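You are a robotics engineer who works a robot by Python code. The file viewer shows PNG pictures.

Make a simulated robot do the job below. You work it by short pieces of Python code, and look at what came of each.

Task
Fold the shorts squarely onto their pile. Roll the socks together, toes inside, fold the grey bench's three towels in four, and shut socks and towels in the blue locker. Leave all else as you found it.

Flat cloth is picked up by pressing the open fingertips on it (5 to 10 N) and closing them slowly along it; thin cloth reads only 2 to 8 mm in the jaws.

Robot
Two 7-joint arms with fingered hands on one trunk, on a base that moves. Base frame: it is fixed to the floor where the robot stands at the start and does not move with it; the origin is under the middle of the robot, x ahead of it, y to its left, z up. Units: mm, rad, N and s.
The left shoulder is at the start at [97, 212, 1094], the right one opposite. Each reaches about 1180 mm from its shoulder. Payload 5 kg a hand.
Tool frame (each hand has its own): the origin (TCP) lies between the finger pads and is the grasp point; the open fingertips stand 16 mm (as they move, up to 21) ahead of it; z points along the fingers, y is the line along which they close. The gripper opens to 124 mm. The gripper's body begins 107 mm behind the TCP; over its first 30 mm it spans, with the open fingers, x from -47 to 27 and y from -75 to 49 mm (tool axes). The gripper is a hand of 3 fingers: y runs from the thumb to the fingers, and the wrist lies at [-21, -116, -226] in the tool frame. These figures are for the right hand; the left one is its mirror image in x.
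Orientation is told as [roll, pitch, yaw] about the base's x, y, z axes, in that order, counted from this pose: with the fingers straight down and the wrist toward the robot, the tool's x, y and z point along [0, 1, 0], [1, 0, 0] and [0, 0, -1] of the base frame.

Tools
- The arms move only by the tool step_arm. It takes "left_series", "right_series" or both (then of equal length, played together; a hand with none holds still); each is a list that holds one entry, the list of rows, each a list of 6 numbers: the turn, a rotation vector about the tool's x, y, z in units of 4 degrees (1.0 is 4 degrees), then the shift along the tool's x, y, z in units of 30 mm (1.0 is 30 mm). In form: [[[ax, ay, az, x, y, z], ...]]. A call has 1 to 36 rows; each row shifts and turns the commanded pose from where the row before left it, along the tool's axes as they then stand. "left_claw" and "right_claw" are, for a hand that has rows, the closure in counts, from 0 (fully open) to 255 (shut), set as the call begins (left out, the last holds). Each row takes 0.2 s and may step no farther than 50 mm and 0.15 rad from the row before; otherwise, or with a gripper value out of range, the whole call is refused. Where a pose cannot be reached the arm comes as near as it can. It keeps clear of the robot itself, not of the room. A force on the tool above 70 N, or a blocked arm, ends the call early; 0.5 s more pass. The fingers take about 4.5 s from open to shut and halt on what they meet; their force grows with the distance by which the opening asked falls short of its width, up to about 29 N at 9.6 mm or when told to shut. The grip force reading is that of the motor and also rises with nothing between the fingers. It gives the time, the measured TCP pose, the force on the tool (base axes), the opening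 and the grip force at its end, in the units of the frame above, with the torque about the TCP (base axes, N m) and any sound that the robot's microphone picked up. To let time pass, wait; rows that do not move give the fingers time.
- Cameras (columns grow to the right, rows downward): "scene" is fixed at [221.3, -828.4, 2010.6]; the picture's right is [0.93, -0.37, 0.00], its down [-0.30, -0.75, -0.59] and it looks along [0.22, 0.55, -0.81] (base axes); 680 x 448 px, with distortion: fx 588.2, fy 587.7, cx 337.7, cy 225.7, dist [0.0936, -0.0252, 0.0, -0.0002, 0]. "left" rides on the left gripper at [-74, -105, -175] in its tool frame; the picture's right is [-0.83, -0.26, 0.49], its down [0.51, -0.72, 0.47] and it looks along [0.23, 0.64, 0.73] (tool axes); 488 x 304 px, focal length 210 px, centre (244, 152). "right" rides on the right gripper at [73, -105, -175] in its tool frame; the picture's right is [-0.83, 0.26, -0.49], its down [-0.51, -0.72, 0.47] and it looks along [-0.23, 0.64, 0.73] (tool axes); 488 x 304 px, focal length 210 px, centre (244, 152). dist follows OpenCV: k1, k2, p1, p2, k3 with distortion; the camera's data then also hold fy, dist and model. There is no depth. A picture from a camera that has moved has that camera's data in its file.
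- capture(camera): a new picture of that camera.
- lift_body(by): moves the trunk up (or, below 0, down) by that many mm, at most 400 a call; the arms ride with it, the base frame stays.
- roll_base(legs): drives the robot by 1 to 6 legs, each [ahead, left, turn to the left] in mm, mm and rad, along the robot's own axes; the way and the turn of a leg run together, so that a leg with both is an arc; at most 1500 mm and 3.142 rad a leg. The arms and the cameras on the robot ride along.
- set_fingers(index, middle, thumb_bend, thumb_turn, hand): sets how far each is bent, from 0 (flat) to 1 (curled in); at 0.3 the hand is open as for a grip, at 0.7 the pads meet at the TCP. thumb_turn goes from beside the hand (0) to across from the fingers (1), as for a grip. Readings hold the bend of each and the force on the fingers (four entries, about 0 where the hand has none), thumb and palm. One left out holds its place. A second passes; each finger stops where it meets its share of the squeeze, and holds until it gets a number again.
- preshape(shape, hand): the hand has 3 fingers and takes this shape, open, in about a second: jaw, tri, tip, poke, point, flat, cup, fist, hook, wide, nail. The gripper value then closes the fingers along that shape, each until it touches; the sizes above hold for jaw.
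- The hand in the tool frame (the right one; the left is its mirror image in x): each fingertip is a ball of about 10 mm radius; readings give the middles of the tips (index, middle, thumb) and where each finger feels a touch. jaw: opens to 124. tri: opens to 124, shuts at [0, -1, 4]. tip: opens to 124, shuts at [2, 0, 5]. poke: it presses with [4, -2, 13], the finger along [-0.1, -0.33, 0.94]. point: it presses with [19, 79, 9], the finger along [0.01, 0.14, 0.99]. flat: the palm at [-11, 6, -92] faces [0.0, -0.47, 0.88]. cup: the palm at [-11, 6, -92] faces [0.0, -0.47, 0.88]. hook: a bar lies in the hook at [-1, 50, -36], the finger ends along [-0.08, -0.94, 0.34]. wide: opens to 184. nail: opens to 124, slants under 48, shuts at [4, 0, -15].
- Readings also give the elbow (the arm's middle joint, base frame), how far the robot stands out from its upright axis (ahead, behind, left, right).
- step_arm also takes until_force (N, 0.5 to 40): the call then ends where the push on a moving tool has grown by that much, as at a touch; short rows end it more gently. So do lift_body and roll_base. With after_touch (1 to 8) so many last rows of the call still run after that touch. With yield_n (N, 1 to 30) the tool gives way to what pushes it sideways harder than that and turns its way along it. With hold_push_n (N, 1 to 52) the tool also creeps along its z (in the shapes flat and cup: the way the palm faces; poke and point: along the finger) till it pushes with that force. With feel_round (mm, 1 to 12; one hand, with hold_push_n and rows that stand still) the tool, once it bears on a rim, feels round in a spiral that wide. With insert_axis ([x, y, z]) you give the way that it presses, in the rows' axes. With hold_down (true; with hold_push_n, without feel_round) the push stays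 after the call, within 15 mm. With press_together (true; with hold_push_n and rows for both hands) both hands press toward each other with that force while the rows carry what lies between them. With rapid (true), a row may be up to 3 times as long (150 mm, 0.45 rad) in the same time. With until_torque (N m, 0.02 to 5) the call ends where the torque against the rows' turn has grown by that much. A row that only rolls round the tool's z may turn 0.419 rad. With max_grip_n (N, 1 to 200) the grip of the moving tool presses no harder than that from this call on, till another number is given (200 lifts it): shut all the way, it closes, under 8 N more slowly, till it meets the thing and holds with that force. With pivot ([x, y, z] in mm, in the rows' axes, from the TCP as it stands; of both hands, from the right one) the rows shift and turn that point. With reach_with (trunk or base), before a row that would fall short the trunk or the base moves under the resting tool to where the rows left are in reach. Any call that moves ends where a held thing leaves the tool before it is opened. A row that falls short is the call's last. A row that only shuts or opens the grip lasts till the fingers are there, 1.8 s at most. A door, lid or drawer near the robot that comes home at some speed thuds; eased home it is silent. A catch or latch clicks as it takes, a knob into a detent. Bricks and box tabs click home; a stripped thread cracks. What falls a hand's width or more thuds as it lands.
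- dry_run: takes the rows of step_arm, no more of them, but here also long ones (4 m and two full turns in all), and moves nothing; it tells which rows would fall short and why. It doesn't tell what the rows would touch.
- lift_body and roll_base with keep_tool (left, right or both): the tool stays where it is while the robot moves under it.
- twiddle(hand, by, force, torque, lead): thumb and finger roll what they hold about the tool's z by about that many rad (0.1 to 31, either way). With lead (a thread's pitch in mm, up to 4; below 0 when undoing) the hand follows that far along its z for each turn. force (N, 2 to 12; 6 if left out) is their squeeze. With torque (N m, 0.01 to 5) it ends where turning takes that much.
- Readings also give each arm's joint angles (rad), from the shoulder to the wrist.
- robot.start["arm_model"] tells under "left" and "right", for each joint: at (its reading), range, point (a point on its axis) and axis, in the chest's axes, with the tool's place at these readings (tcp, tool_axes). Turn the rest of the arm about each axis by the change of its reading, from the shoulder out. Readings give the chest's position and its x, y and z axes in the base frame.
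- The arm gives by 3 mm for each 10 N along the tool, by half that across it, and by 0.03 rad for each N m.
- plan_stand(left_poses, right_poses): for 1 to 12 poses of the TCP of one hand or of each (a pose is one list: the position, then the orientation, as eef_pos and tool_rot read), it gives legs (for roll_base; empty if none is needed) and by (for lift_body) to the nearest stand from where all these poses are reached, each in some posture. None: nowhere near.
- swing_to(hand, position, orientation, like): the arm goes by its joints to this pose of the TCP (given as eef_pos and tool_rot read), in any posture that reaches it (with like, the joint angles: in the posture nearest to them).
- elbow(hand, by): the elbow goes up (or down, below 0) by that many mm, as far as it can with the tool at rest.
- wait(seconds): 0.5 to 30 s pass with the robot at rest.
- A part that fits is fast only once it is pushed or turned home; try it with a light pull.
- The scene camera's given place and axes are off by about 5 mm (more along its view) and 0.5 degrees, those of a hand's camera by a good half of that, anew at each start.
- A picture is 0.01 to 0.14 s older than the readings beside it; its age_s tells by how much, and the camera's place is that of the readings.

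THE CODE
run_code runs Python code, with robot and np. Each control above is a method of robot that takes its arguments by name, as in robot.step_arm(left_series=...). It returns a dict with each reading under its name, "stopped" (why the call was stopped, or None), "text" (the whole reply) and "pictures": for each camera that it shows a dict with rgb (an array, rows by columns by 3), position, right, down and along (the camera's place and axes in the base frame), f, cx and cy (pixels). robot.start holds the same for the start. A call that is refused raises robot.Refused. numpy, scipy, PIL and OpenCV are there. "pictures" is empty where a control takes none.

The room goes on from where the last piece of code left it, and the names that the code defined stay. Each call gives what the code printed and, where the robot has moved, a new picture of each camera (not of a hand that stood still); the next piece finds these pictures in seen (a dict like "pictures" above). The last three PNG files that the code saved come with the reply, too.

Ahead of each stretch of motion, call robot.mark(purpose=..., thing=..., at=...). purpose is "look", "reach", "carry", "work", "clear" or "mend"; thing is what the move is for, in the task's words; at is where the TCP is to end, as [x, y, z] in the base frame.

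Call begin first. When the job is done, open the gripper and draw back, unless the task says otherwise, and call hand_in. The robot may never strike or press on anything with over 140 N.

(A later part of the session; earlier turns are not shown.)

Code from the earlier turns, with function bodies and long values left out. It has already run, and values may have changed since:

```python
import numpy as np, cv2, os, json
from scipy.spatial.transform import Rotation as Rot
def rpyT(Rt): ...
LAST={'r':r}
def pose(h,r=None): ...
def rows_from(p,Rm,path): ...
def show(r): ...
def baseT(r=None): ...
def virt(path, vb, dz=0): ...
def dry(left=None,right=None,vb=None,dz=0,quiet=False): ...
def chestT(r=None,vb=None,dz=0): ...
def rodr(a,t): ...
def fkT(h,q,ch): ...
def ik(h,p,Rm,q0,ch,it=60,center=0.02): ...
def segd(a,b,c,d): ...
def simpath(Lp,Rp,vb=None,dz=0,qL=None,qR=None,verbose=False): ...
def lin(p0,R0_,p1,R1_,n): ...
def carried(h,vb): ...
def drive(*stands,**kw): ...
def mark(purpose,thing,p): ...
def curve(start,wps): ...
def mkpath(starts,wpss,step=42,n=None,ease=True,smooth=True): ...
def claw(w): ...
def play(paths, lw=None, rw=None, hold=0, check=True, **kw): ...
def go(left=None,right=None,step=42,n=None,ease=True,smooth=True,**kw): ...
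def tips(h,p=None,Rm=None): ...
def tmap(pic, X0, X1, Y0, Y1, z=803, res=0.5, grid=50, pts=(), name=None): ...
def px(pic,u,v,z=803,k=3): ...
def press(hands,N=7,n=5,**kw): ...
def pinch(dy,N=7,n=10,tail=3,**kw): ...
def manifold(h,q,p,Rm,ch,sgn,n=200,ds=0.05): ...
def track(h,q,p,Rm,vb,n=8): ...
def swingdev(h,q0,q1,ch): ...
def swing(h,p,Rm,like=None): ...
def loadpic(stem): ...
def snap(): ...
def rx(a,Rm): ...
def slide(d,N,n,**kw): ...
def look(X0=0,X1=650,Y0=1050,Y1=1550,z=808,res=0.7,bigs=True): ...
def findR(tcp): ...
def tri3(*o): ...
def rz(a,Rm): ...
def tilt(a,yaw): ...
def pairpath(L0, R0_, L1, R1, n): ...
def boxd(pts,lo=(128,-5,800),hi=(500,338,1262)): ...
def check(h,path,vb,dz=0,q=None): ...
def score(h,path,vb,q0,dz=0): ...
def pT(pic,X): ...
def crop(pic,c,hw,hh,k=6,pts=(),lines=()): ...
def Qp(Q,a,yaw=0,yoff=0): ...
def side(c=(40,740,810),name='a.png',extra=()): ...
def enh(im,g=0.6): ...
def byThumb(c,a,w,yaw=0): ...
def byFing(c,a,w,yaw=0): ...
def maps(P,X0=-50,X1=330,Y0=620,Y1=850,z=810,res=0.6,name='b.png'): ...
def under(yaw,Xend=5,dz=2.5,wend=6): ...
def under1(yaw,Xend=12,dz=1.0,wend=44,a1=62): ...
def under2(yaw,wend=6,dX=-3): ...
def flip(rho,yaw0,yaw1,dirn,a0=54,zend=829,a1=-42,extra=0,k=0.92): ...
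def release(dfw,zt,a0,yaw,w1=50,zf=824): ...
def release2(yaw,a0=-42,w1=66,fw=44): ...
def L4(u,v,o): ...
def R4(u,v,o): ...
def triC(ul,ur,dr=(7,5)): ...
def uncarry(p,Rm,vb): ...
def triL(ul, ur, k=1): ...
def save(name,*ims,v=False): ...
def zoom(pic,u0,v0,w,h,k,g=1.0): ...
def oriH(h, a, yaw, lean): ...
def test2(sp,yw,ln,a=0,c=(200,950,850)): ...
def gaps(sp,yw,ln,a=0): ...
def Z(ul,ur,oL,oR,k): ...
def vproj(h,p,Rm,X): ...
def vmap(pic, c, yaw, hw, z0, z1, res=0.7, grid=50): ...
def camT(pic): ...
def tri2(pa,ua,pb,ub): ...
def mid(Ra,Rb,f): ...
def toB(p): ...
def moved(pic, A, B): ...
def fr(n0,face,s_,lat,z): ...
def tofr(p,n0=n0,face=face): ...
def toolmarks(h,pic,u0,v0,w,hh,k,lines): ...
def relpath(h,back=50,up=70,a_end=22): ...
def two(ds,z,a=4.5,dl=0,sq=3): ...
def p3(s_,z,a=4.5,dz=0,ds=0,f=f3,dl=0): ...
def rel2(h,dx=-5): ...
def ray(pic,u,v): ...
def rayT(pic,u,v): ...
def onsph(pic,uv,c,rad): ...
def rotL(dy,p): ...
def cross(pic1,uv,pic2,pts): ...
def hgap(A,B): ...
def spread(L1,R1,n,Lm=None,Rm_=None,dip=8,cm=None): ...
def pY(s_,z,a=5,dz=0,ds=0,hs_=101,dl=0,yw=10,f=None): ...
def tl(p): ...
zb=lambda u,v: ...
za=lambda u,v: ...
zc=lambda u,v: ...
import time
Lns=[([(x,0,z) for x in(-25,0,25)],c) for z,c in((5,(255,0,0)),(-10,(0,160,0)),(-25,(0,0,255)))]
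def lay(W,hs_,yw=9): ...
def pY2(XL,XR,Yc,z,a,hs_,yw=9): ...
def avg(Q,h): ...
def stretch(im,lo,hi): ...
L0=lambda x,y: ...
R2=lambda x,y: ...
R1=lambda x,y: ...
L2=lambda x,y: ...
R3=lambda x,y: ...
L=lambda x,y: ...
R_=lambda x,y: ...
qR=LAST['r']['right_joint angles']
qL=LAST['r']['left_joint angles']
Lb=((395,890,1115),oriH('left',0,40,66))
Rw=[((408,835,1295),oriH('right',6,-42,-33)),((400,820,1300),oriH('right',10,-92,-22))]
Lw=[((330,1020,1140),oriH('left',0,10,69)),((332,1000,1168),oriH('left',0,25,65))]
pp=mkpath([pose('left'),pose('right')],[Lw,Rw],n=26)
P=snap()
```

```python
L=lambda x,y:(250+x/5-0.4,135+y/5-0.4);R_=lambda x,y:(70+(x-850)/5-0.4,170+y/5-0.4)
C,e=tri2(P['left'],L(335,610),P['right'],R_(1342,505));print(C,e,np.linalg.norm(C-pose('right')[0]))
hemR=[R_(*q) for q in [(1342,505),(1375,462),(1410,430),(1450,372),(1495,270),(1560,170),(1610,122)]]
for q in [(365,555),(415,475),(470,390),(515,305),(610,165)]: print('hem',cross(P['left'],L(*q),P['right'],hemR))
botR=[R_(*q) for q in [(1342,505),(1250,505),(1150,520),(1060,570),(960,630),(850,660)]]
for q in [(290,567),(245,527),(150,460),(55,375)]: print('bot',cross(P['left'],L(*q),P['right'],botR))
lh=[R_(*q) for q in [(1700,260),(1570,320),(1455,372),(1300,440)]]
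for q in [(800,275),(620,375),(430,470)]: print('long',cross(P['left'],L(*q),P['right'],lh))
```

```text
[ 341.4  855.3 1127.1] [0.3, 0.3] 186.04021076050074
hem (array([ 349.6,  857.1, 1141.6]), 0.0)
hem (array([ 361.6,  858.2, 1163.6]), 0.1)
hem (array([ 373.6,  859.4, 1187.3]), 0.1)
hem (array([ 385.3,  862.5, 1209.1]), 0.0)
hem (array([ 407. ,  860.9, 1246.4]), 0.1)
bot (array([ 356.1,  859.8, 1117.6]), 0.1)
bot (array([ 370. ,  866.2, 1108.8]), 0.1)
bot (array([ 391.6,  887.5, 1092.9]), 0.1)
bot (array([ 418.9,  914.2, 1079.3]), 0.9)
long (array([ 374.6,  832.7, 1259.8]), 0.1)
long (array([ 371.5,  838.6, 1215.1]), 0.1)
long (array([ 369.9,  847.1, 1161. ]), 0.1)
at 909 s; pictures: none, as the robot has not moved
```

```python
for Yh,zh_ in ((820,1280),):
  for lam,a,psis in ((-45,2,(-55,-65,-75)),(-55,0,(-40,-50,-60)),(-65,0,(-30,-40,-50))):
    out=[]
    for psi in psis:
        t=dry(right=[((400,Yh,zh_),oriH('right',a,psi,lam))],quiet=True)
        out.append((psi,'fall short' not in t))
    print(Yh,lam,a,out)
for yw in (45,60,75,90):
    pa=[((310,930,1160),oriH('left',0,(25+yw)/2,64)),((290,885,1160),oriH('left',0,yw,63)),((360,880,1125),oriH('left',0,yw,63))]
    print(yw,dry(left=pa,quiet=True)[:200]);check('left',pa[-1:],baseT(),q=LAST['r']['left_joint angles'])
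```

```text
820 -45 2 [(-55, True), (-65, True), (-75, False)]
820 -55 0 [(-40, True), (-50, True), (-60, True)]
820 -65 0 [(-30, True), (-40, True), (-50, True)]
45 every row is in reach
   l [ 360  880 1125] [1.05, 0.32, -0.86, 2.26, -0.25, -1.71, 2.15] err 0 0.0 elb [  84.6 1297.9  941.4] locker 609
60 every row is in reach
   l [ 360  880 1125] [0.87, 0.0, -0.73, 2.18, -0.69, -1.77, 1.94] err 0 0.0 elb [   6.3 1159.4  879.5] locker 547
75 every row is in reach
   l [ 360  880 1125] [0.78, -0.24, -0.67, 2.05, -1.08, -1.74, 1.91] err 0 0.0 elb [ -54.3 1054.   876.7] locker 485
90 every row is in reach
   l [ 360  880 1125] [0.8, -0.35, -0.65, 1.89, -1.33, -1.84, 2.02] err 0 0.0 elb [ -57.9 1003.6  898.5] locker 426
at 909 s; pictures: scene
```

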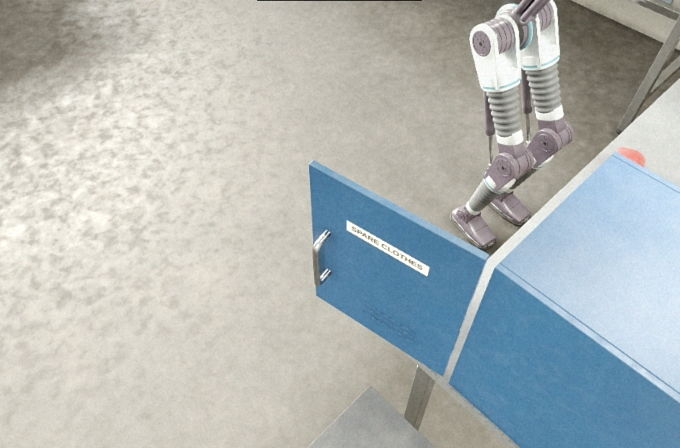

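```python
Rw=[((400,820,1290),oriH('right',0,-57,-56))]
Lw=[((310,975,1165),oriH('left',0,42,64))]
pp=mkpath([pose('left'),pose('right')],[Lw,Rw],n=14)
print([hgap(a,b)[0] for a,b in zip(*pp)][::3])
play({'left':pp[0],'right':pp[1]},hold=2)
time.sleep(2.6)
P=snap()
save('a.png',zoom(P['left'],0,0,488,304,2,1.8),zoom(P['right'],0,0,488,304,2,1.6),v=True)
```

```text
[187, 182, 176, 171, 165]
t 911.8 stopped: None base [-320.  1014.4] -7.8 chest z 1299.5
  L [ 310.   975.1 1165.1] rpy [-63.8   0.1  42.3] F [-0.2  1.   0.6] w 29.6 g 0.1 ff [0.0, 0.0, 0.0, 0.0, 0.0, 0.1] elb [ 121.2 1466.1 1088.8]
  R [ 399.6  819.4 1289.9] rpy [-55.8  -0.3 -56.8] F [-0.3 -0.3 -1.5] w 0.0 g 29.0 ff [0.0, 0.0, 0.0, 0.1, 0.1, 0.0] elb [ 105.6  816.7 1560. ]
  > left joints allow a turn about the tool's z of: [0.175, -0.698]
  > right joints allow a turn about the tool's z of: [0.0, -2.269]
at 914 s; pictures: scene, right, left, a.png
```

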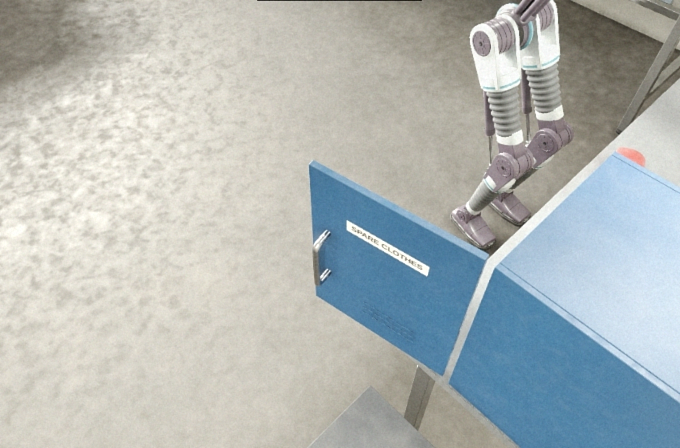

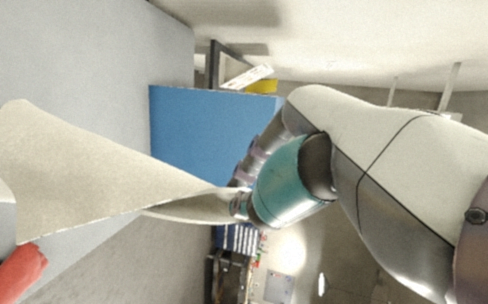

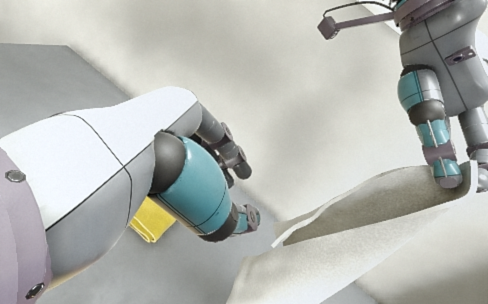

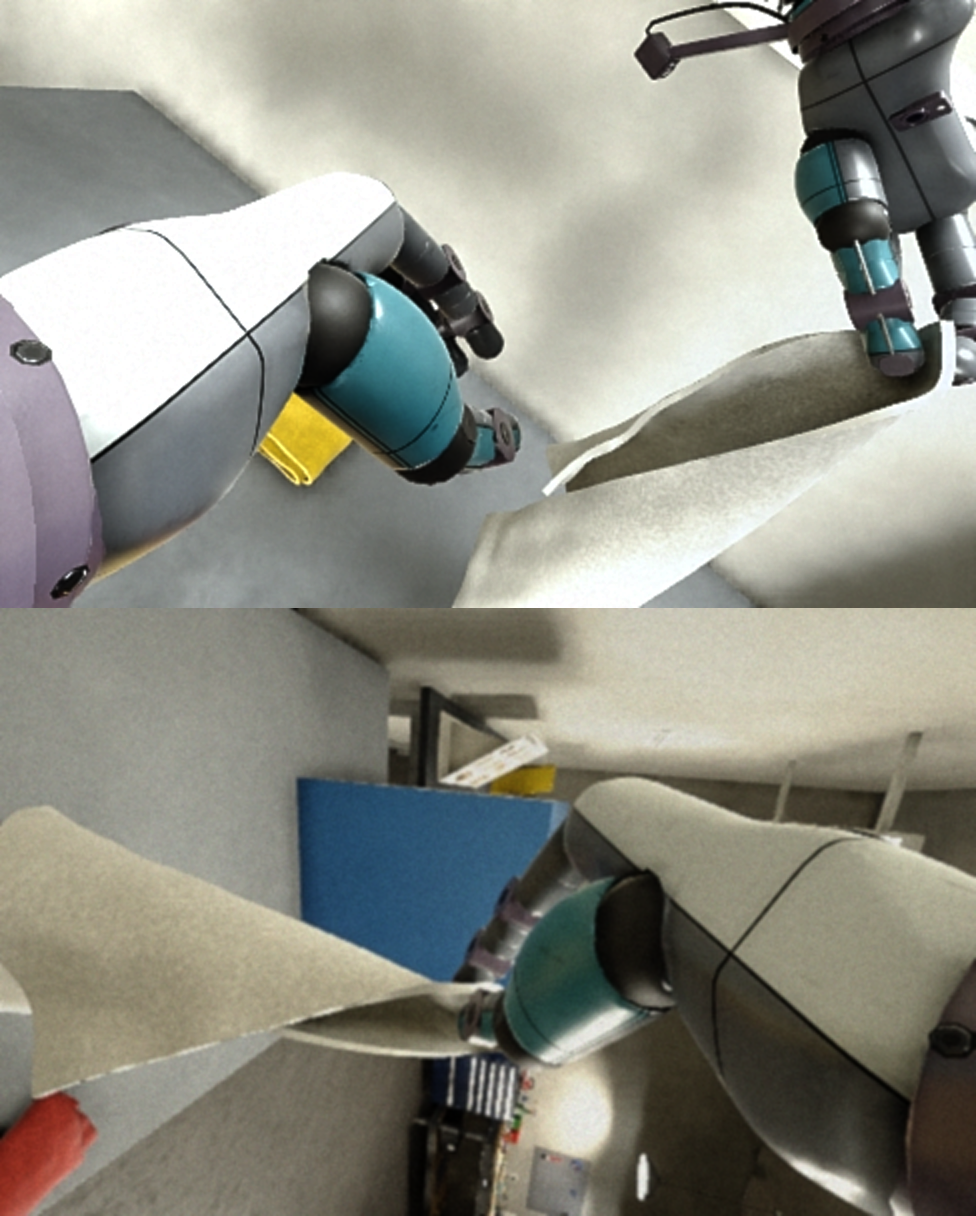

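```python
time.sleep(2.6)
Ps2=[]
for _ in range(3): Ps2.append(snap()); time.sleep(0.2)
P=Ps2[-1]
save('a.png',stretch(zoom(P['left'],230,160,170,120,5),100,255),stretch(zoom(P['right'],0,150,170,120,5),60,240))
save('b.png',*[stretch(zoom(p['left'],250,200,70,70,5),100,255) for p in Ps2])
```

```text
at 914 s; pictures: a.png, b.png
```

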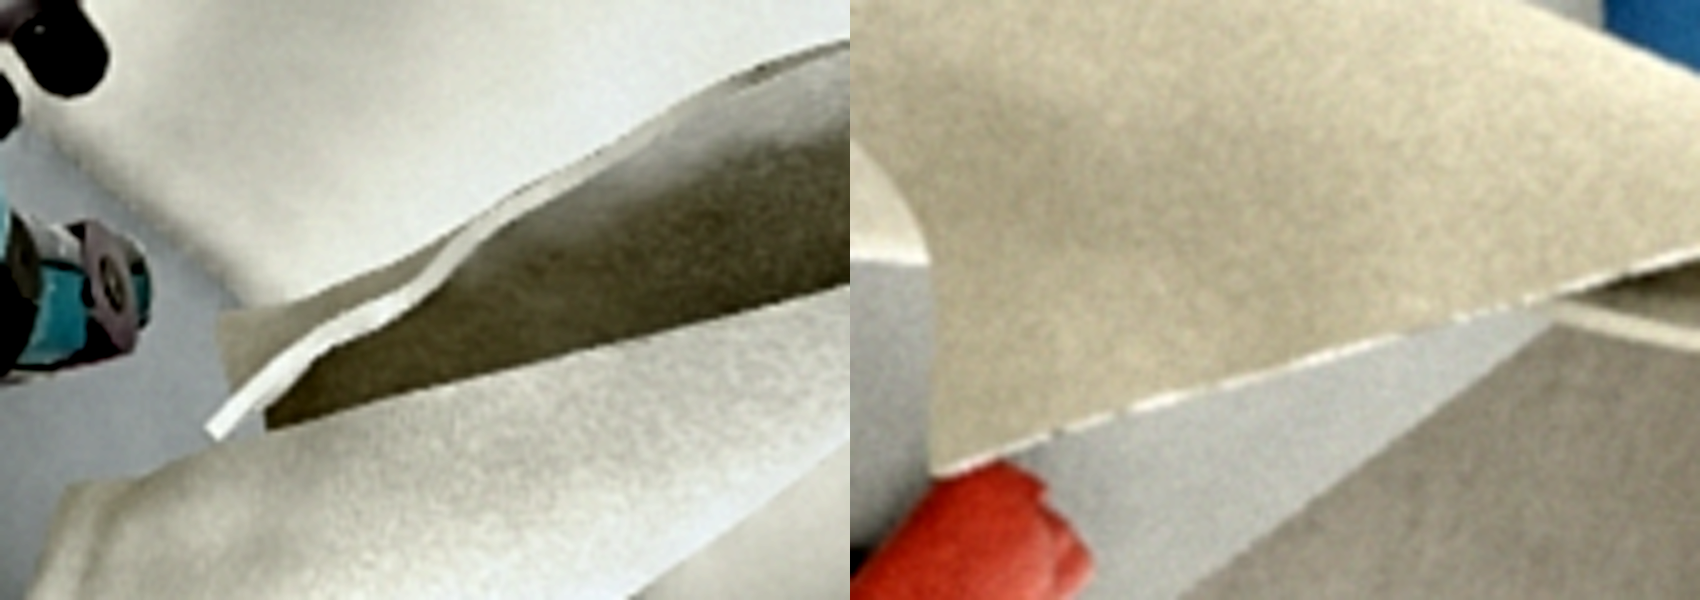

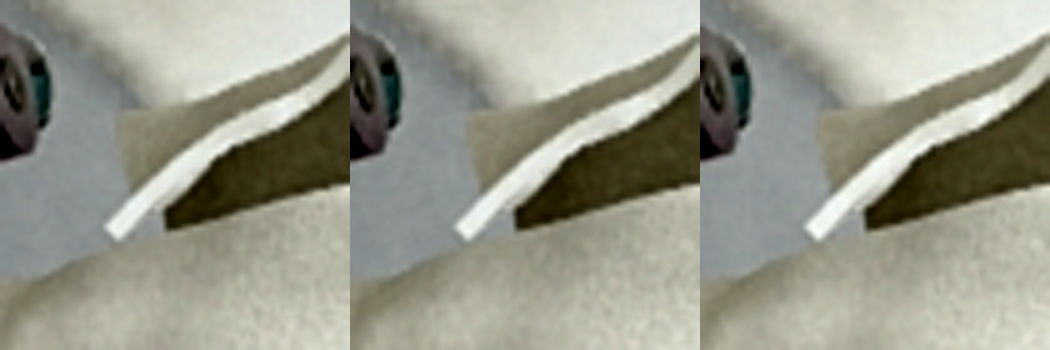

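```python
L=lambda x,y:(230+x/5-0.4,160+y/5-0.4);R_=lambda x,y:((x-850)/5-0.4,150+y/5-0.4)
C,e=tri2(P['left'],L(211,433),P['right'],R_(933,476));print(C,e,np.linalg.norm(C-pose('right')[0]))
hemR=[R_(*q) for q in [(933,476),(1100,422),(1300,365),(1500,308),(1700,248)]]
for q in [(260,387),(320,340),(410,295),(490,222),(640,135)]: print('hem',cross(P['left'],L(*q),P['right'],hemR))
botR=[R_(*q) for q in [(933,476),(932,370),(928,260),(905,205),(855,140),(800,90)]]
for q in [(230,385),(217,315)]: print('bot',cross(P['left'],L(*q),P['right'],botR))
for q in [(932,400),(930,330),(928,260)]:
    o,d=rayT(P['right'],*R_(*q)); print(q,[(o+d*t).round() for t in (300,320,340)],[((pT(P['left'],o+d*t)[0]-[230,160])*5).round() for t in (300,320,340)])
print(rayT(P['left'],*L(211,433)))
```

```text
[ 346.4  897.6 1097.2] [2.6, 2.6] 214.64512350389634
hem (array([ 354.5,  893.6, 1114.5]), 0.1)
hem (array([ 363. ,  890.4, 1132.5]), 0.2)
hem (array([ 371.8,  881.7, 1155.6]), 0.1)
hem (array([ 383.5,  879.3, 1180.3]), 0.1)
hem (array([ 398.7,  867.4, 1217.4]), 0.1)
bot (array([ 380.4,  887. , 1082.7]), 0.5)
bot (array([ 413.4,  892.7, 1071.4]), 0.0)
(932, 400) [array([ 357.,  894., 1089.]), array([ 347.,  886., 1073.]), array([ 338.,  879., 1057.])] [array([200., 420.]), array([179., 488.]), array([158., 557.])]
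(930, 330) [array([ 368.,  890., 1084.]), array([ 359.,  882., 1068.]), array([ 351.,  874., 1052.])] [array([211., 405.]), array([192., 470.]), array([173., 534.])]
(928, 260) [array([ 380.,  886., 1080.]), array([ 372.,  878., 1064.]), array([ 364.,  870., 1047.])] [array([223., 389.]), array([205., 450.]), array([187., 511.])]
(array([ 148.6,  996.8, 1308.8]), array([ 0.6, -0.3, -0.7]))
at 914 s; pictures: none, as the robot has not moved
```

```python
up=np.array([0.43,-0.18,0.88]);fz=np.array([0.87,-0.28,-0.39])
zh=np.array([np.cos(np.radians(-31))*0.91,np.sin(np.radians(-31))*0.91,-0.42]);zh/=np.linalg.norm(zh)
xh=-(up-zh*(up@zh));xh/=np.linalg.norm(xh);Rb=np.c_[xh,np.cross(zh,xh),zh];print(rpyT(Rb))
Tb=C+24*up+11*fz;print(Tb,hgap((Tb,Rb),pose('right')))
Lw=[(Tb-48*fz,Rb)]
print(dry(left=Lw+[(Tb,Rb)]))
P1=P
mark('reach','white towel',Tb)
go(left=Lw,n=7,hold=2,lw=28)
P=snap()
save('a.png',stretch(zoom(P['left'],190,130,170,120,5),100,255),stretch(zoom(P['right'],0,184,170,120,5),60,240))
```

```text
[-65.2   3.5  60.6]
[ 366.3  890.2 1114.1] (139, 10, 0)
every row is in reach
every row is in reach
t 915.6 stopped: None base [-319.9 1014.5] -7.8 chest z 1298.8
  L [ 324.7  903.8 1133.4] rpy [-65.2   3.6  60.7] F [0.7 0.9 0.4] w 28.0 g 0.1 ff [0.0, 0.0, 0.0, 0.0, 0.1, 0.0] elb [  88.6 1256.6  938.2]
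  R [ 399.6  819.6 1289.9] rpy [-55.8  -0.3 -56.9] F [-0.7 -0.3 -1.2] w 0.0 g 28.9 ff [0.0, 0.0, 0.1, 0.1, 0.1, 0.0] elb [ 105.5  816.9 1559.1]
  > left joints allow a turn about the tool's z of: [3.84, -0.698]
at 917 s; pictures: scene, left, a.png
```

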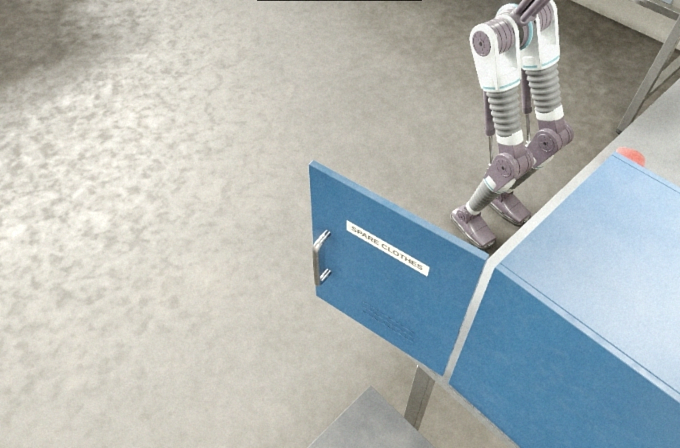

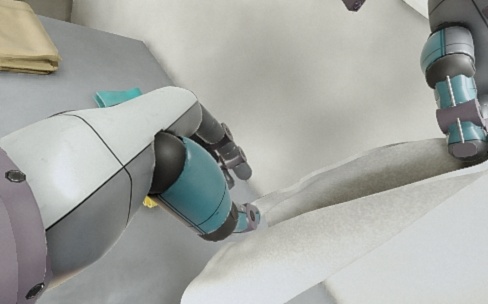

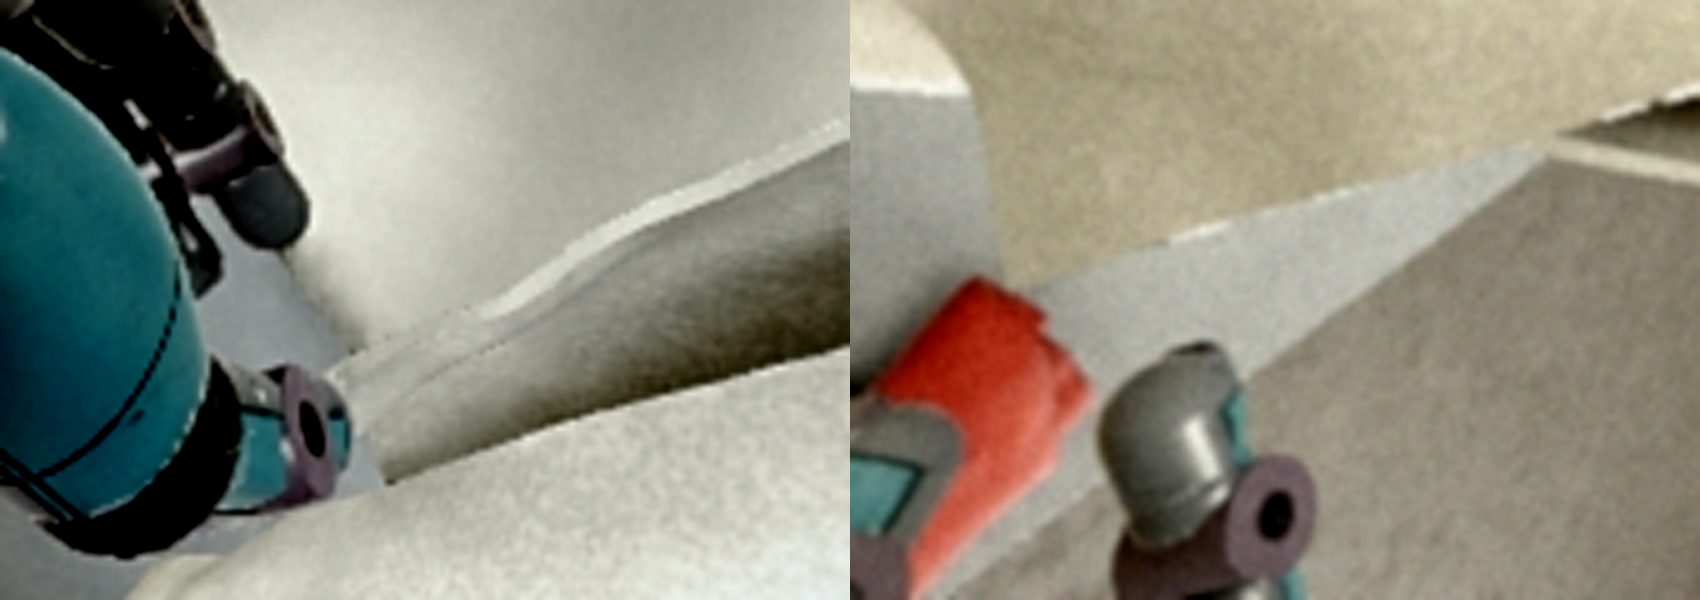

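```python
time.sleep(2.6)
P=snap()
save('a.png',stretch(zoom(P['left'],190,130,170,120,5),140,240),stretch(zoom(P['right'],0,184,170,120,5),60,240))
t=tips('left');print((pT(P['right'],t)-[0,184]+0.4)*5+[850,0])
```

```text
[[ 954.2  477. ]
 [ 836.1  506.3]
 [1218.1  417.4]]
at 917 s; pictures: a.png
```

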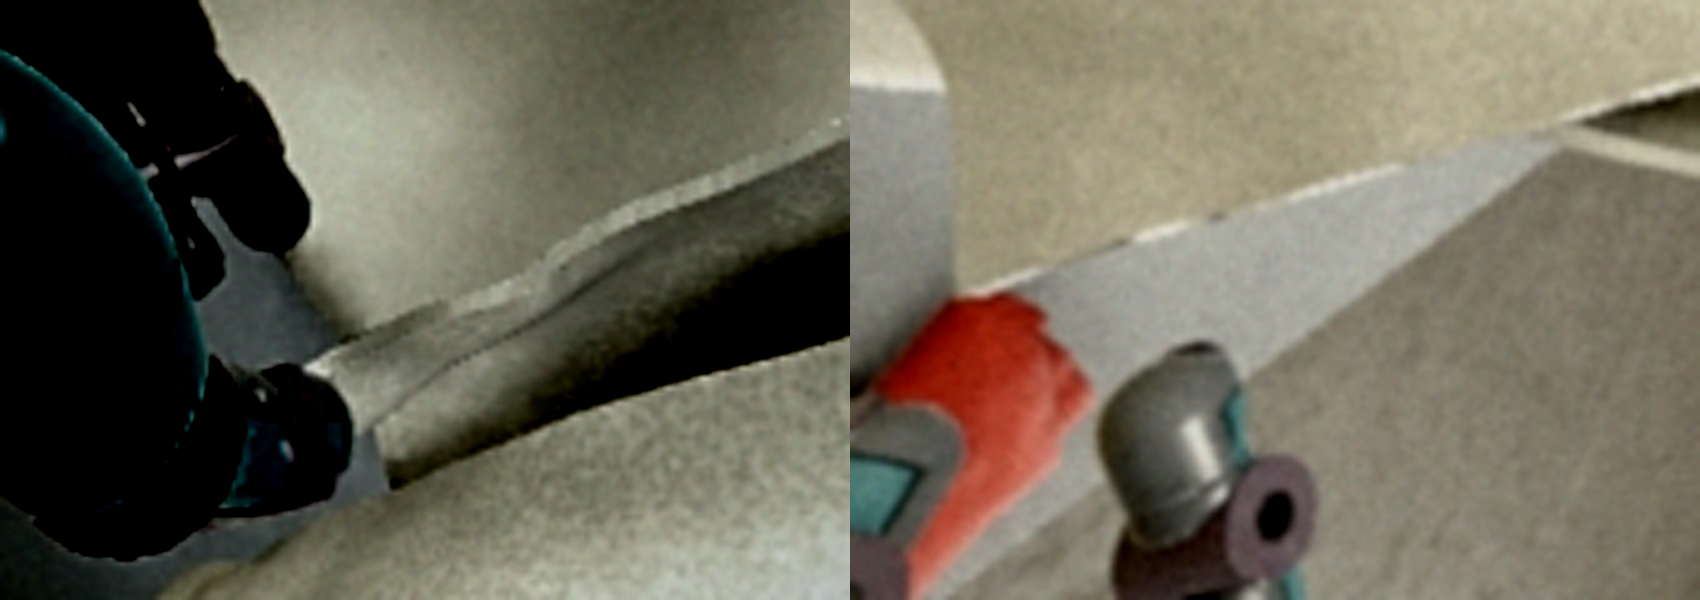

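```python
L=lambda x,y:(190+x/5-0.4,130+y/5-0.4);R_=lambda x,y:((x+46-850)/5-0.4,184+(y-8)/5-0.4)
p,Rm=pose('left')
hemR=[R_(*q) for q in [(955,298),(1130,240),(1320,187),(1560,120),(1700,78)]]
for q in [(315,365),(360,342),(450,310),(550,262),(650,205)]:
    X,e=cross(P['left'],L(*q),P['right'],hemR);print('hem',X,e,Rm.T@(X-p))
hemL=[L(*q) for q in [(200,440),(315,365),(450,310),(550,262),(650,205)]]
X,e=cross(P['right'],R_(955,298),P['left'],hemL);print('corner',X,e,Rm.T@(X-p),(pT(P['left'],X)[0]-[190,130])*5)
L1=lambda x,y:(230+x/5-0.4,160+y/5-0.4)
X,e=cross(P1['left'],L1(211,433),P['left'],hemL);print('corner LL',X,e,Rm.T@(X-p))
botR=[R_(*q) for q in [(955,298),(952,190),(945,90),(900,10)]]
X,e=cross(P['left'],L(375,428),P['right'],botR);print('bot',X,e,Rm.T@(X-p))
```

```text
hem [ 353.1  893.2 1114.3] 0.1 [ 4.4  5.8 35.1]
hem [ 358.3  890.9 1125.1] 0.0 [-7.7  5.7 35.7]
hem [ 366.8  884.6 1144.4] 0.2 [-29.5   3.1  37.2]
hem [ 376.1  879.3 1166.9] 0.2 [-54.4   1.7  37.5]
hem [ 386.2  876.5 1188.7] 0.2 [-78.5   2.8  37.5]
corner [ 347.4  893.9 1103.4] 0.1 [16.7  4.3 34.8] [269.6 391.6]
corner LL [ 347.9  894.5 1096.6] 0.0 [22.7  5.6 37.8]
bot [ 395.5  875.6 1078.9] 4.2 [17.1 13.5 91.1]
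at 917 s; pictures: none, as the robot has not moved
```

```python
Tb=p+Rm@np.array([-5,6,46.])
go(left=[(Tb,Rm)],n=6,hold=2)
P=snap()
save('a.png',stretch(toolmarks('left',P['left'],200,140,114,90,7,Lns),100,250),stretch(zoom(P['right'],0,178,160,126,5),60,240))
t=tips('left');print((pT(P['right'],t)-[0,178]+0.4)*5+[798,0])
```

```text
t 918.6 stopped: None base [-319.9 1014.3] -7.8 chest z 1299.0
  L [ 365.9  886.1 1118. ] rpy [-65.2   3.6  60.7] F [0.5 1.  0.4] w 28.0 g 0.2 ff [0.0, 0.1, 0.0, 0.0, 0.1, 0.0] elb [  75.3 1237.4  925. ]
  R [ 399.8  819.3 1289.9] rpy [-55.8  -0.3 -56.9] F [-0.6  0.  -1.2] w 0.0 g 28.7 ff [0.1, 0.0, 0.1, 0.1, 0.0, 0.1] elb [ 105.6  816.8 1560.1]
  > left joints allow a turn about the tool's z of: [3.84, -0.873]
[[ 919.7  195.3]
 [ 807.2  229.7]
 [1169.   204.3]]
at 919 s; pictures: scene, left, a.png
```

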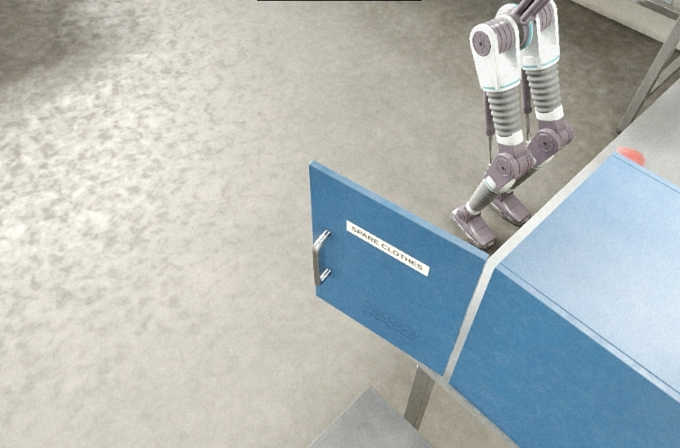

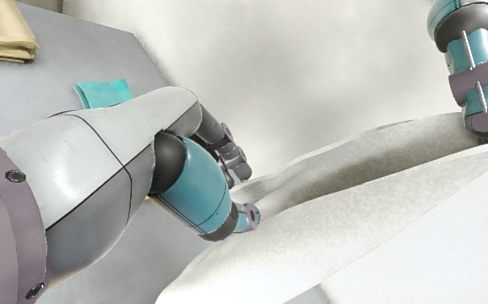

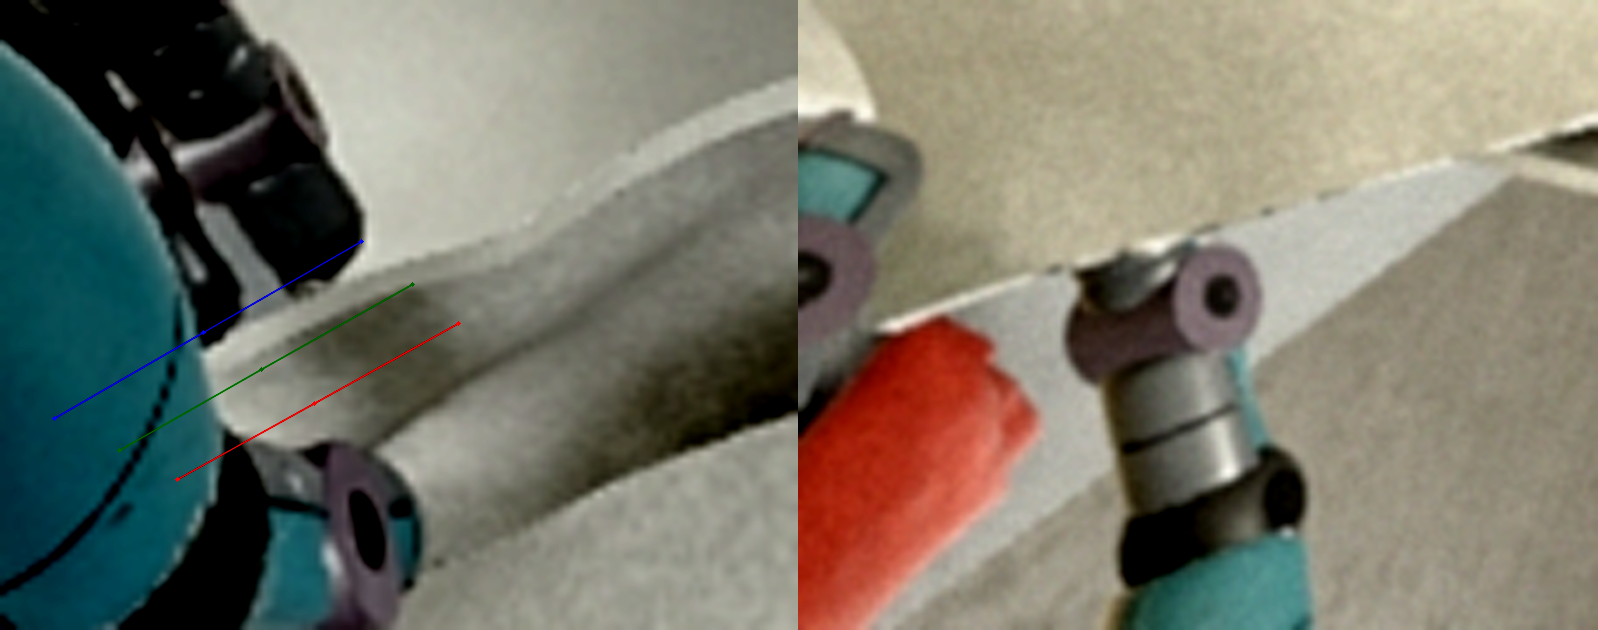

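```python
p,Rm=pose('left');q=p+Rm@np.array([0,2,0.])
play({'left':[(p+(q-p)*f,Rm) for f in (0.4,0.8,1)]},lw=0,hold=4)
P=snap()
save('a.png',stretch(toolmarks('left',P['left'],200,140,114,90,7,Lns),100,250),stretch(zoom(P['right'],0,178,160,126,5),60,240))
print(np.linalg.norm(pose('left')[0]-pose('right')[0]),LAST['r']['left_fingertips'])
```

```text
t 921.6 stopped: None base [-319.9 1014.3] -7.8 chest z 1299.0
  L [ 366.5  888.3 1117.9] rpy [-65.2   3.5  60.7] F [0.4 0.8 0.3] w 0.0 g 29.2 ff [0.1, 0.0, 0.0, 0.0, 0.0, 0.1] elb [  75.1 1239.5  925. ]
  R [ 399.7  819.3 1289.8] rpy [-55.8  -0.3 -56.9] F [-0.7  0.2 -1.3] w 0.0 g 28.4 ff [0.0, 0.1, 0.0, 0.0, 0.0, 0.0] elb [ 105.6  816.8 1560.1]
  > left joints allow a turn about the tool's z of: [3.84, -0.873]
188.1478408061064 [[-7.6, 5.1, 6.4], [15.9, 2.5, 5.0], [-0.1, -15.0, 5.3]]
at 923 s; pictures: scene, left, a.png
```

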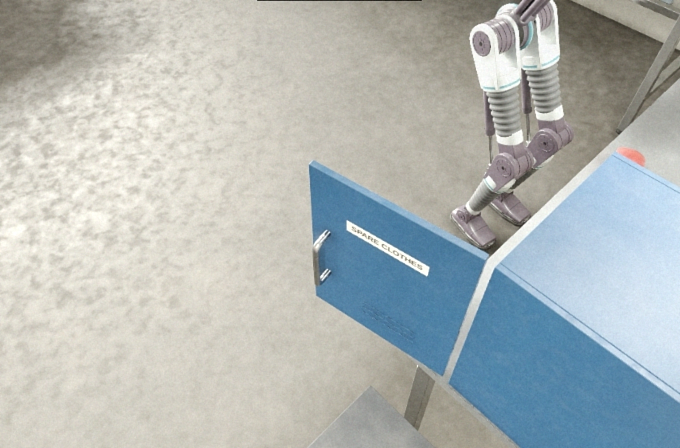

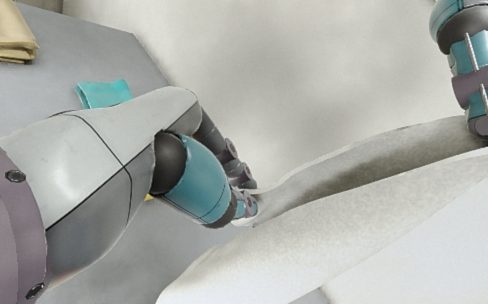

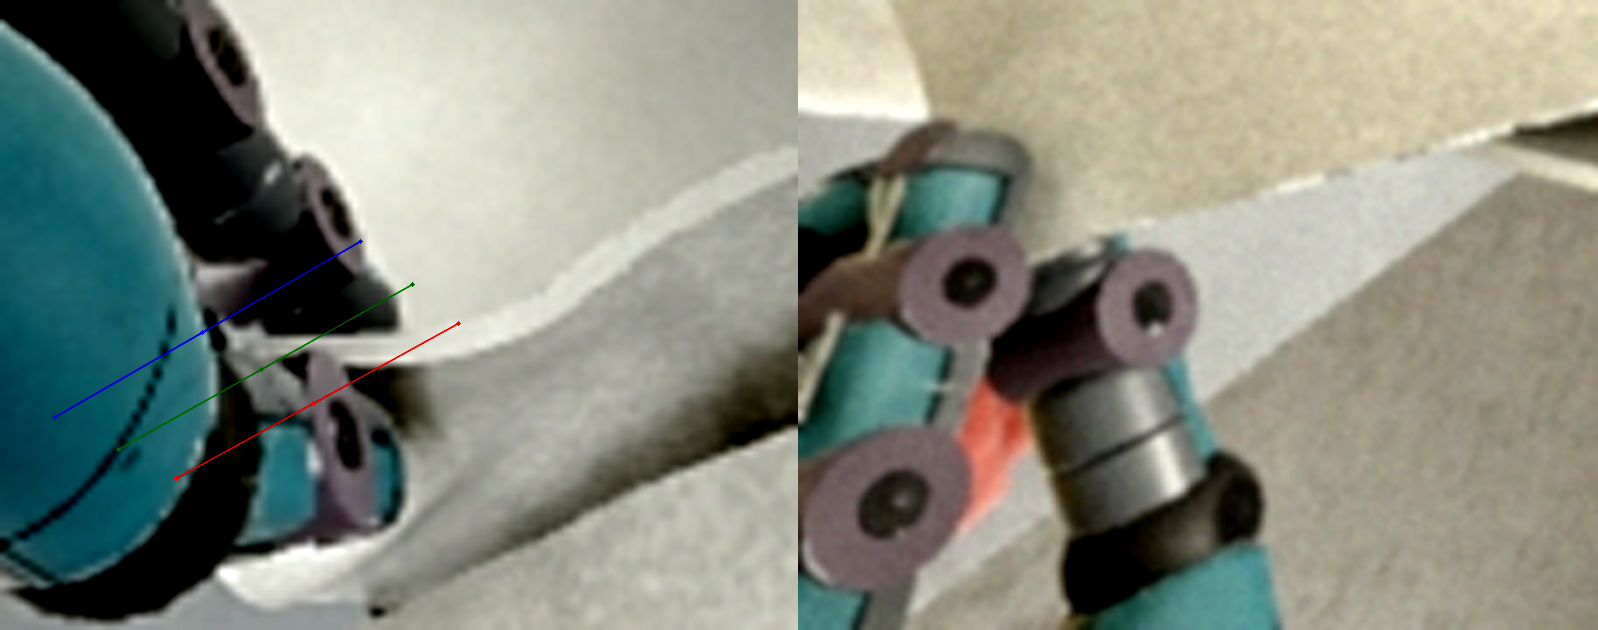

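```python
HY=(300,830)
E=pY(0,1208,a=8,yw=9,hs_=96)
pl,pr=spread(E[0],E[1],24,Lm=(0.5,oriH('left',8,20,38)),Rm_=(0.5,oriH('right',8,-22,-24)),dip=8)
for a,b in list(zip(pl,pr))[1::3]: print(a[0],b[0],round(np.linalg.norm(a[0]-b[0])),hgap(a,b))
print(dry(left=pl[1::2],right=pr[1::2]))
check('left',pl[3::4],baseT(),q=LAST['r']['left_joint angles']);check('right',pr[3::4],baseT(),q=LAST['r']['right_joint angles'])
```

```text
[ 362.6  892.3 1121. ] [ 394.7  812.8 1287.2] 187 (135, 10, 0)
[ 353.1  901.3 1129.9] [ 381.9  797.3 1279.4] 184 (132, 10, 9)
[ 343.8  909.  1140.2] [ 368.9  783.3 1270.2] 183 (107, 13, 10)
[ 334.8  915.3 1151.6] [ 355.7  770.6 1259.9] 182 (71, 14, 12)
[ 326.   920.3 1164. ] [ 342.3  759.2 1248.6] 183 (32, 13, 14)
[ 317.3  924.  1177.4] [ 328.7  749.2 1236.3] 185 (10, 14, 14)
[ 308.8  926.  1191.7] [ 314.9  740.8 1223.1] 188 (20, 14, 14)
[ 301.1  926.1 1205.9] [ 301.9  734.7 1209.9] 191 (51, 14, 14)
every row is in reach
every row is in reach
   l [ 356.2  898.5 1126.7] [0.86, 0.05, -0.64, 2.26, -0.5, -1.75, 1.78] err 0 0.0 elb [   8.  1184.4  878.3] locker 597
   l [ 343.8  909.  1140.2] [0.88, 0.03, -0.53, 2.31, -0.31, -1.8, 1.44] err 0 0.0 elb [  18.6 1176.7  885.4] locker 637
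   l [ 331.8  917.1 1155.6] [1.01, 0.11, -0.5, 2.32, -0.03, -1.92, 1.29] err 0 0.0 elb [  71.9 1211.3  921.7] locker 666
   l [ 320.2  922.9 1172.8] [1.39, 0.48, -0.82, 2.3, 0.46, -1.91, 1.57] err 0 0.0 elb [ 172.1 1357.4 1078.3] locker 671
   l [ 308.8  926.  1191.7] [1.83, 0.64, -1.2, 2.26, 0.82, -1.74, 1.63] err 0 0.0 elb [ 200.6 1415.9 1251.6] locker 669
   l [ 300.  926. 1208.] [2.1, 0.65, -1.42, 2.22, 1.02, -1.62, 1.53] err 0 0.0 elb [ 196.6 1418.3 1355. ] locker 660
   r [ 386.2  802.3 1282.2] [2.6, 0.15, -2.2, 1.41, 1.62, -1.99, 1.27] err 0 0.0 elb [  93.1  700.6 1561. ] locker 466
   r [ 368.9  783.3 1270.2] [2.58, 0.39, -2.01, 1.72, 1.4, -1.87, 1.33] err 0 0.0 elb [  62.   594.7 1544.6] locker 387
   r [ 351.2  766.6 1256.2] [2.47, 0.64, -1.82, 1.99, 1.15, -1.76, 1.31] err 0 0.0 elb [  27.1  493.9 1483. ] locker 289
   r [ 333.2  752.4 1240.5] [2.32, 0.84, -1.62, 2.11, 1.1, -1.62, 1.17] err 0 0.0 elb [ -14.2  424.4 1411.5] locker 224
   r [ 314.9  740.8 1223.1] [2.14, 1.01, -1.44, 2.18, 1.13, -1.41, 1.01] err 0 0.0 elb [ -68.9  375.8 1348.4] locker 210
   r [ 300.  734. 1208.] [1.99, 1.13, -1.31, 2.2, 1.22, -1.21, 0.86] err 0 0.0 elb [-116.9  350.4 1308.9] locker 211
at 926 s; pictures: scene
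```

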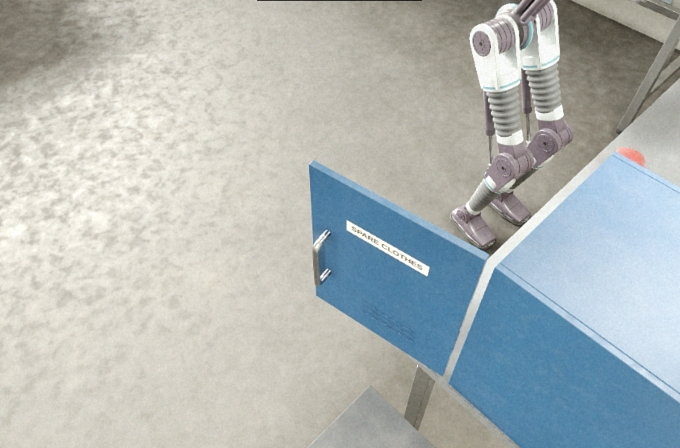

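```python
pl,pr=spread(E[0],E[1],26,Lm=(0.55,oriH('left',8,0,42)),Rm_=(0.55,oriH('right',8,3,-3)),dip=8)
print([hgap(a,b)[0] for a,b in zip(pl,pr)])
print(max(Rot.from_matrix(a[1].T@b[1]).magnitude() for P_ in (pl,pr) for a,b in zip(P_[:-1],P_[1:])))
print(dry(left=pl[1::2],right=pr[1::2]))
check('left',pl[3::4],baseT(),q=LAST['r']['left_joint angles']);check('right',pr[3::4],baseT(),q=LAST['r']['right_joint angles'])
```

```text
[136, 137, 138, 140, 140, 136, 131, 128, 120, 105, 95, 90, 95, 108, 107, 102, 96, 91, 86, 80, 76, 71, 66, 62, 58, 56]
0.10618890050375052
every row is in reach
every row is in reach
   l [ 357.1  897.7 1125.9] [0.86, 0.11, -0.65, 2.27, -0.43, -1.69, 1.84] err 0 0.0 elb [  11.3 1214.   879. ] locker 612
   l [ 345.6  907.6 1138. ] [0.89, 0.2, -0.55, 2.34, -0.09, -1.65, 1.59] err 0 0.0 elb [  29.4 1255.7  892.3] locker 671
   l [ 334.6  915.5 1151.9] [1.03, 0.39, -0.54, 2.33, 0.33, -1.6, 1.51] err 0 0.0 elb [  79.6 1339.8  949.8] locker 717
   l [ 323.8  921.4 1167.3] [1.27, 0.58, -0.71, 2.3, 0.62, -1.57, 1.5] err 0 0.0 elb [ 133.4 1411.6 1052.3] locker 728
   l [ 313.3  925.2 1184.1] [1.64, 0.68, -1.03, 2.27, 0.79, -1.61, 1.55] err 0 0.0 elb [ 178.8 1437.9 1187.7] locker 703
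   l [ 303.   926.3 1202.3] [2.0, 0.67, -1.34, 2.23, 0.97, -1.62, 1.54] err 0 0.0 elb [ 196.3 1427.1 1317.8] locker 671
   r [ 387.3  803.6 1282.9] [2.6, 0.2, -2.14, 1.44, 1.61, -1.95, 1.24] err 0 0.0 elb [  88.3  677.4 1558.6] locker 450
   r [ 371.5  785.9 1272.1] [2.52, 0.51, -1.87, 1.77, 1.37, -1.78, 1.23] err 0 0.0 elb [  49.9  542.4 1512.1] locker 332
   r [ 355.3  770.3 1259.6] [2.32, 0.81, -1.59, 2.01, 1.19, -1.55, 1.09] err 0 0.0 elb [  -4.5  433.8 1417.2] locker 225
   r [ 338.9  756.5 1245.6] [2.14, 0.98, -1.4, 2.11, 1.17, -1.35, 0.95] err 0 0.0 elb [ -56.9  382.6 1349.8] locker 204
   r [ 322.2  745.  1230.2] [2.04, 1.05, -1.32, 2.15, 1.18, -1.31, 0.9] err 0 0.0 elb [ -80.4  367.3 1323.5] locker 203
   r [ 305.1  736.  1213.3] [1.96, 1.11, -1.27, 2.19, 1.21, -1.25, 0.86] err 0 0.0 elb [-106.1  354.6 1303.8] locker 206
at 930 s; pictures: scene
```

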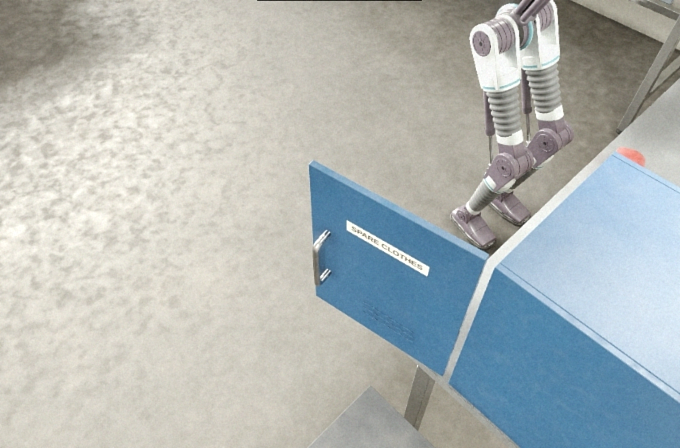

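```python
pl,pr=spread(E[0],E[1],26,Lm=(0.55,oriH('left',8,0,42)),Rm_=(0.55,oriH('right',8,3,-3)),dip=8,cm=(0,0,35))
mark('work','white towel',E[0][0])
play({'left':pl,'right':pr},hold=3)
time.sleep(2.0)
P=snap()
save('a.png',zoom(P['left'],0,0,488,304,2,1.8),zoom(P['right'],0,0,488,304,2,1.6),v=True)
```

```text
t 936.8 stopped: None base [-319.8 1014.4] -7.8 chest z 1298.9
  L [ 299.5  925.8 1207.8] rpy [-3.1 -8.1 -8.7] F [0.2 0.3 0.1] w 0.0 g 29.2 ff [0.0, 0.0, 0.0, 0.1, 0.0, 0.1] elb [ 212.5 1375.4 1218.9]
  R [ 299.9  734.9 1208.6] rpy [ 3.2 -7.5  8.7] F [-0.1  0.4 -0.9] w 0.0 g 28.8 ff [0.0, 0.0, 0.0, 0.0, 0.1, 0.0] elb [-139.5  355.5 1400.8]
  > left joints allow a turn about the tool's z of: [4.363, -1.571]
  > right joints allow a turn about the tool's z of: [2.443, -3.665]
at 938 s; pictures: scene, right, left, a.png
```

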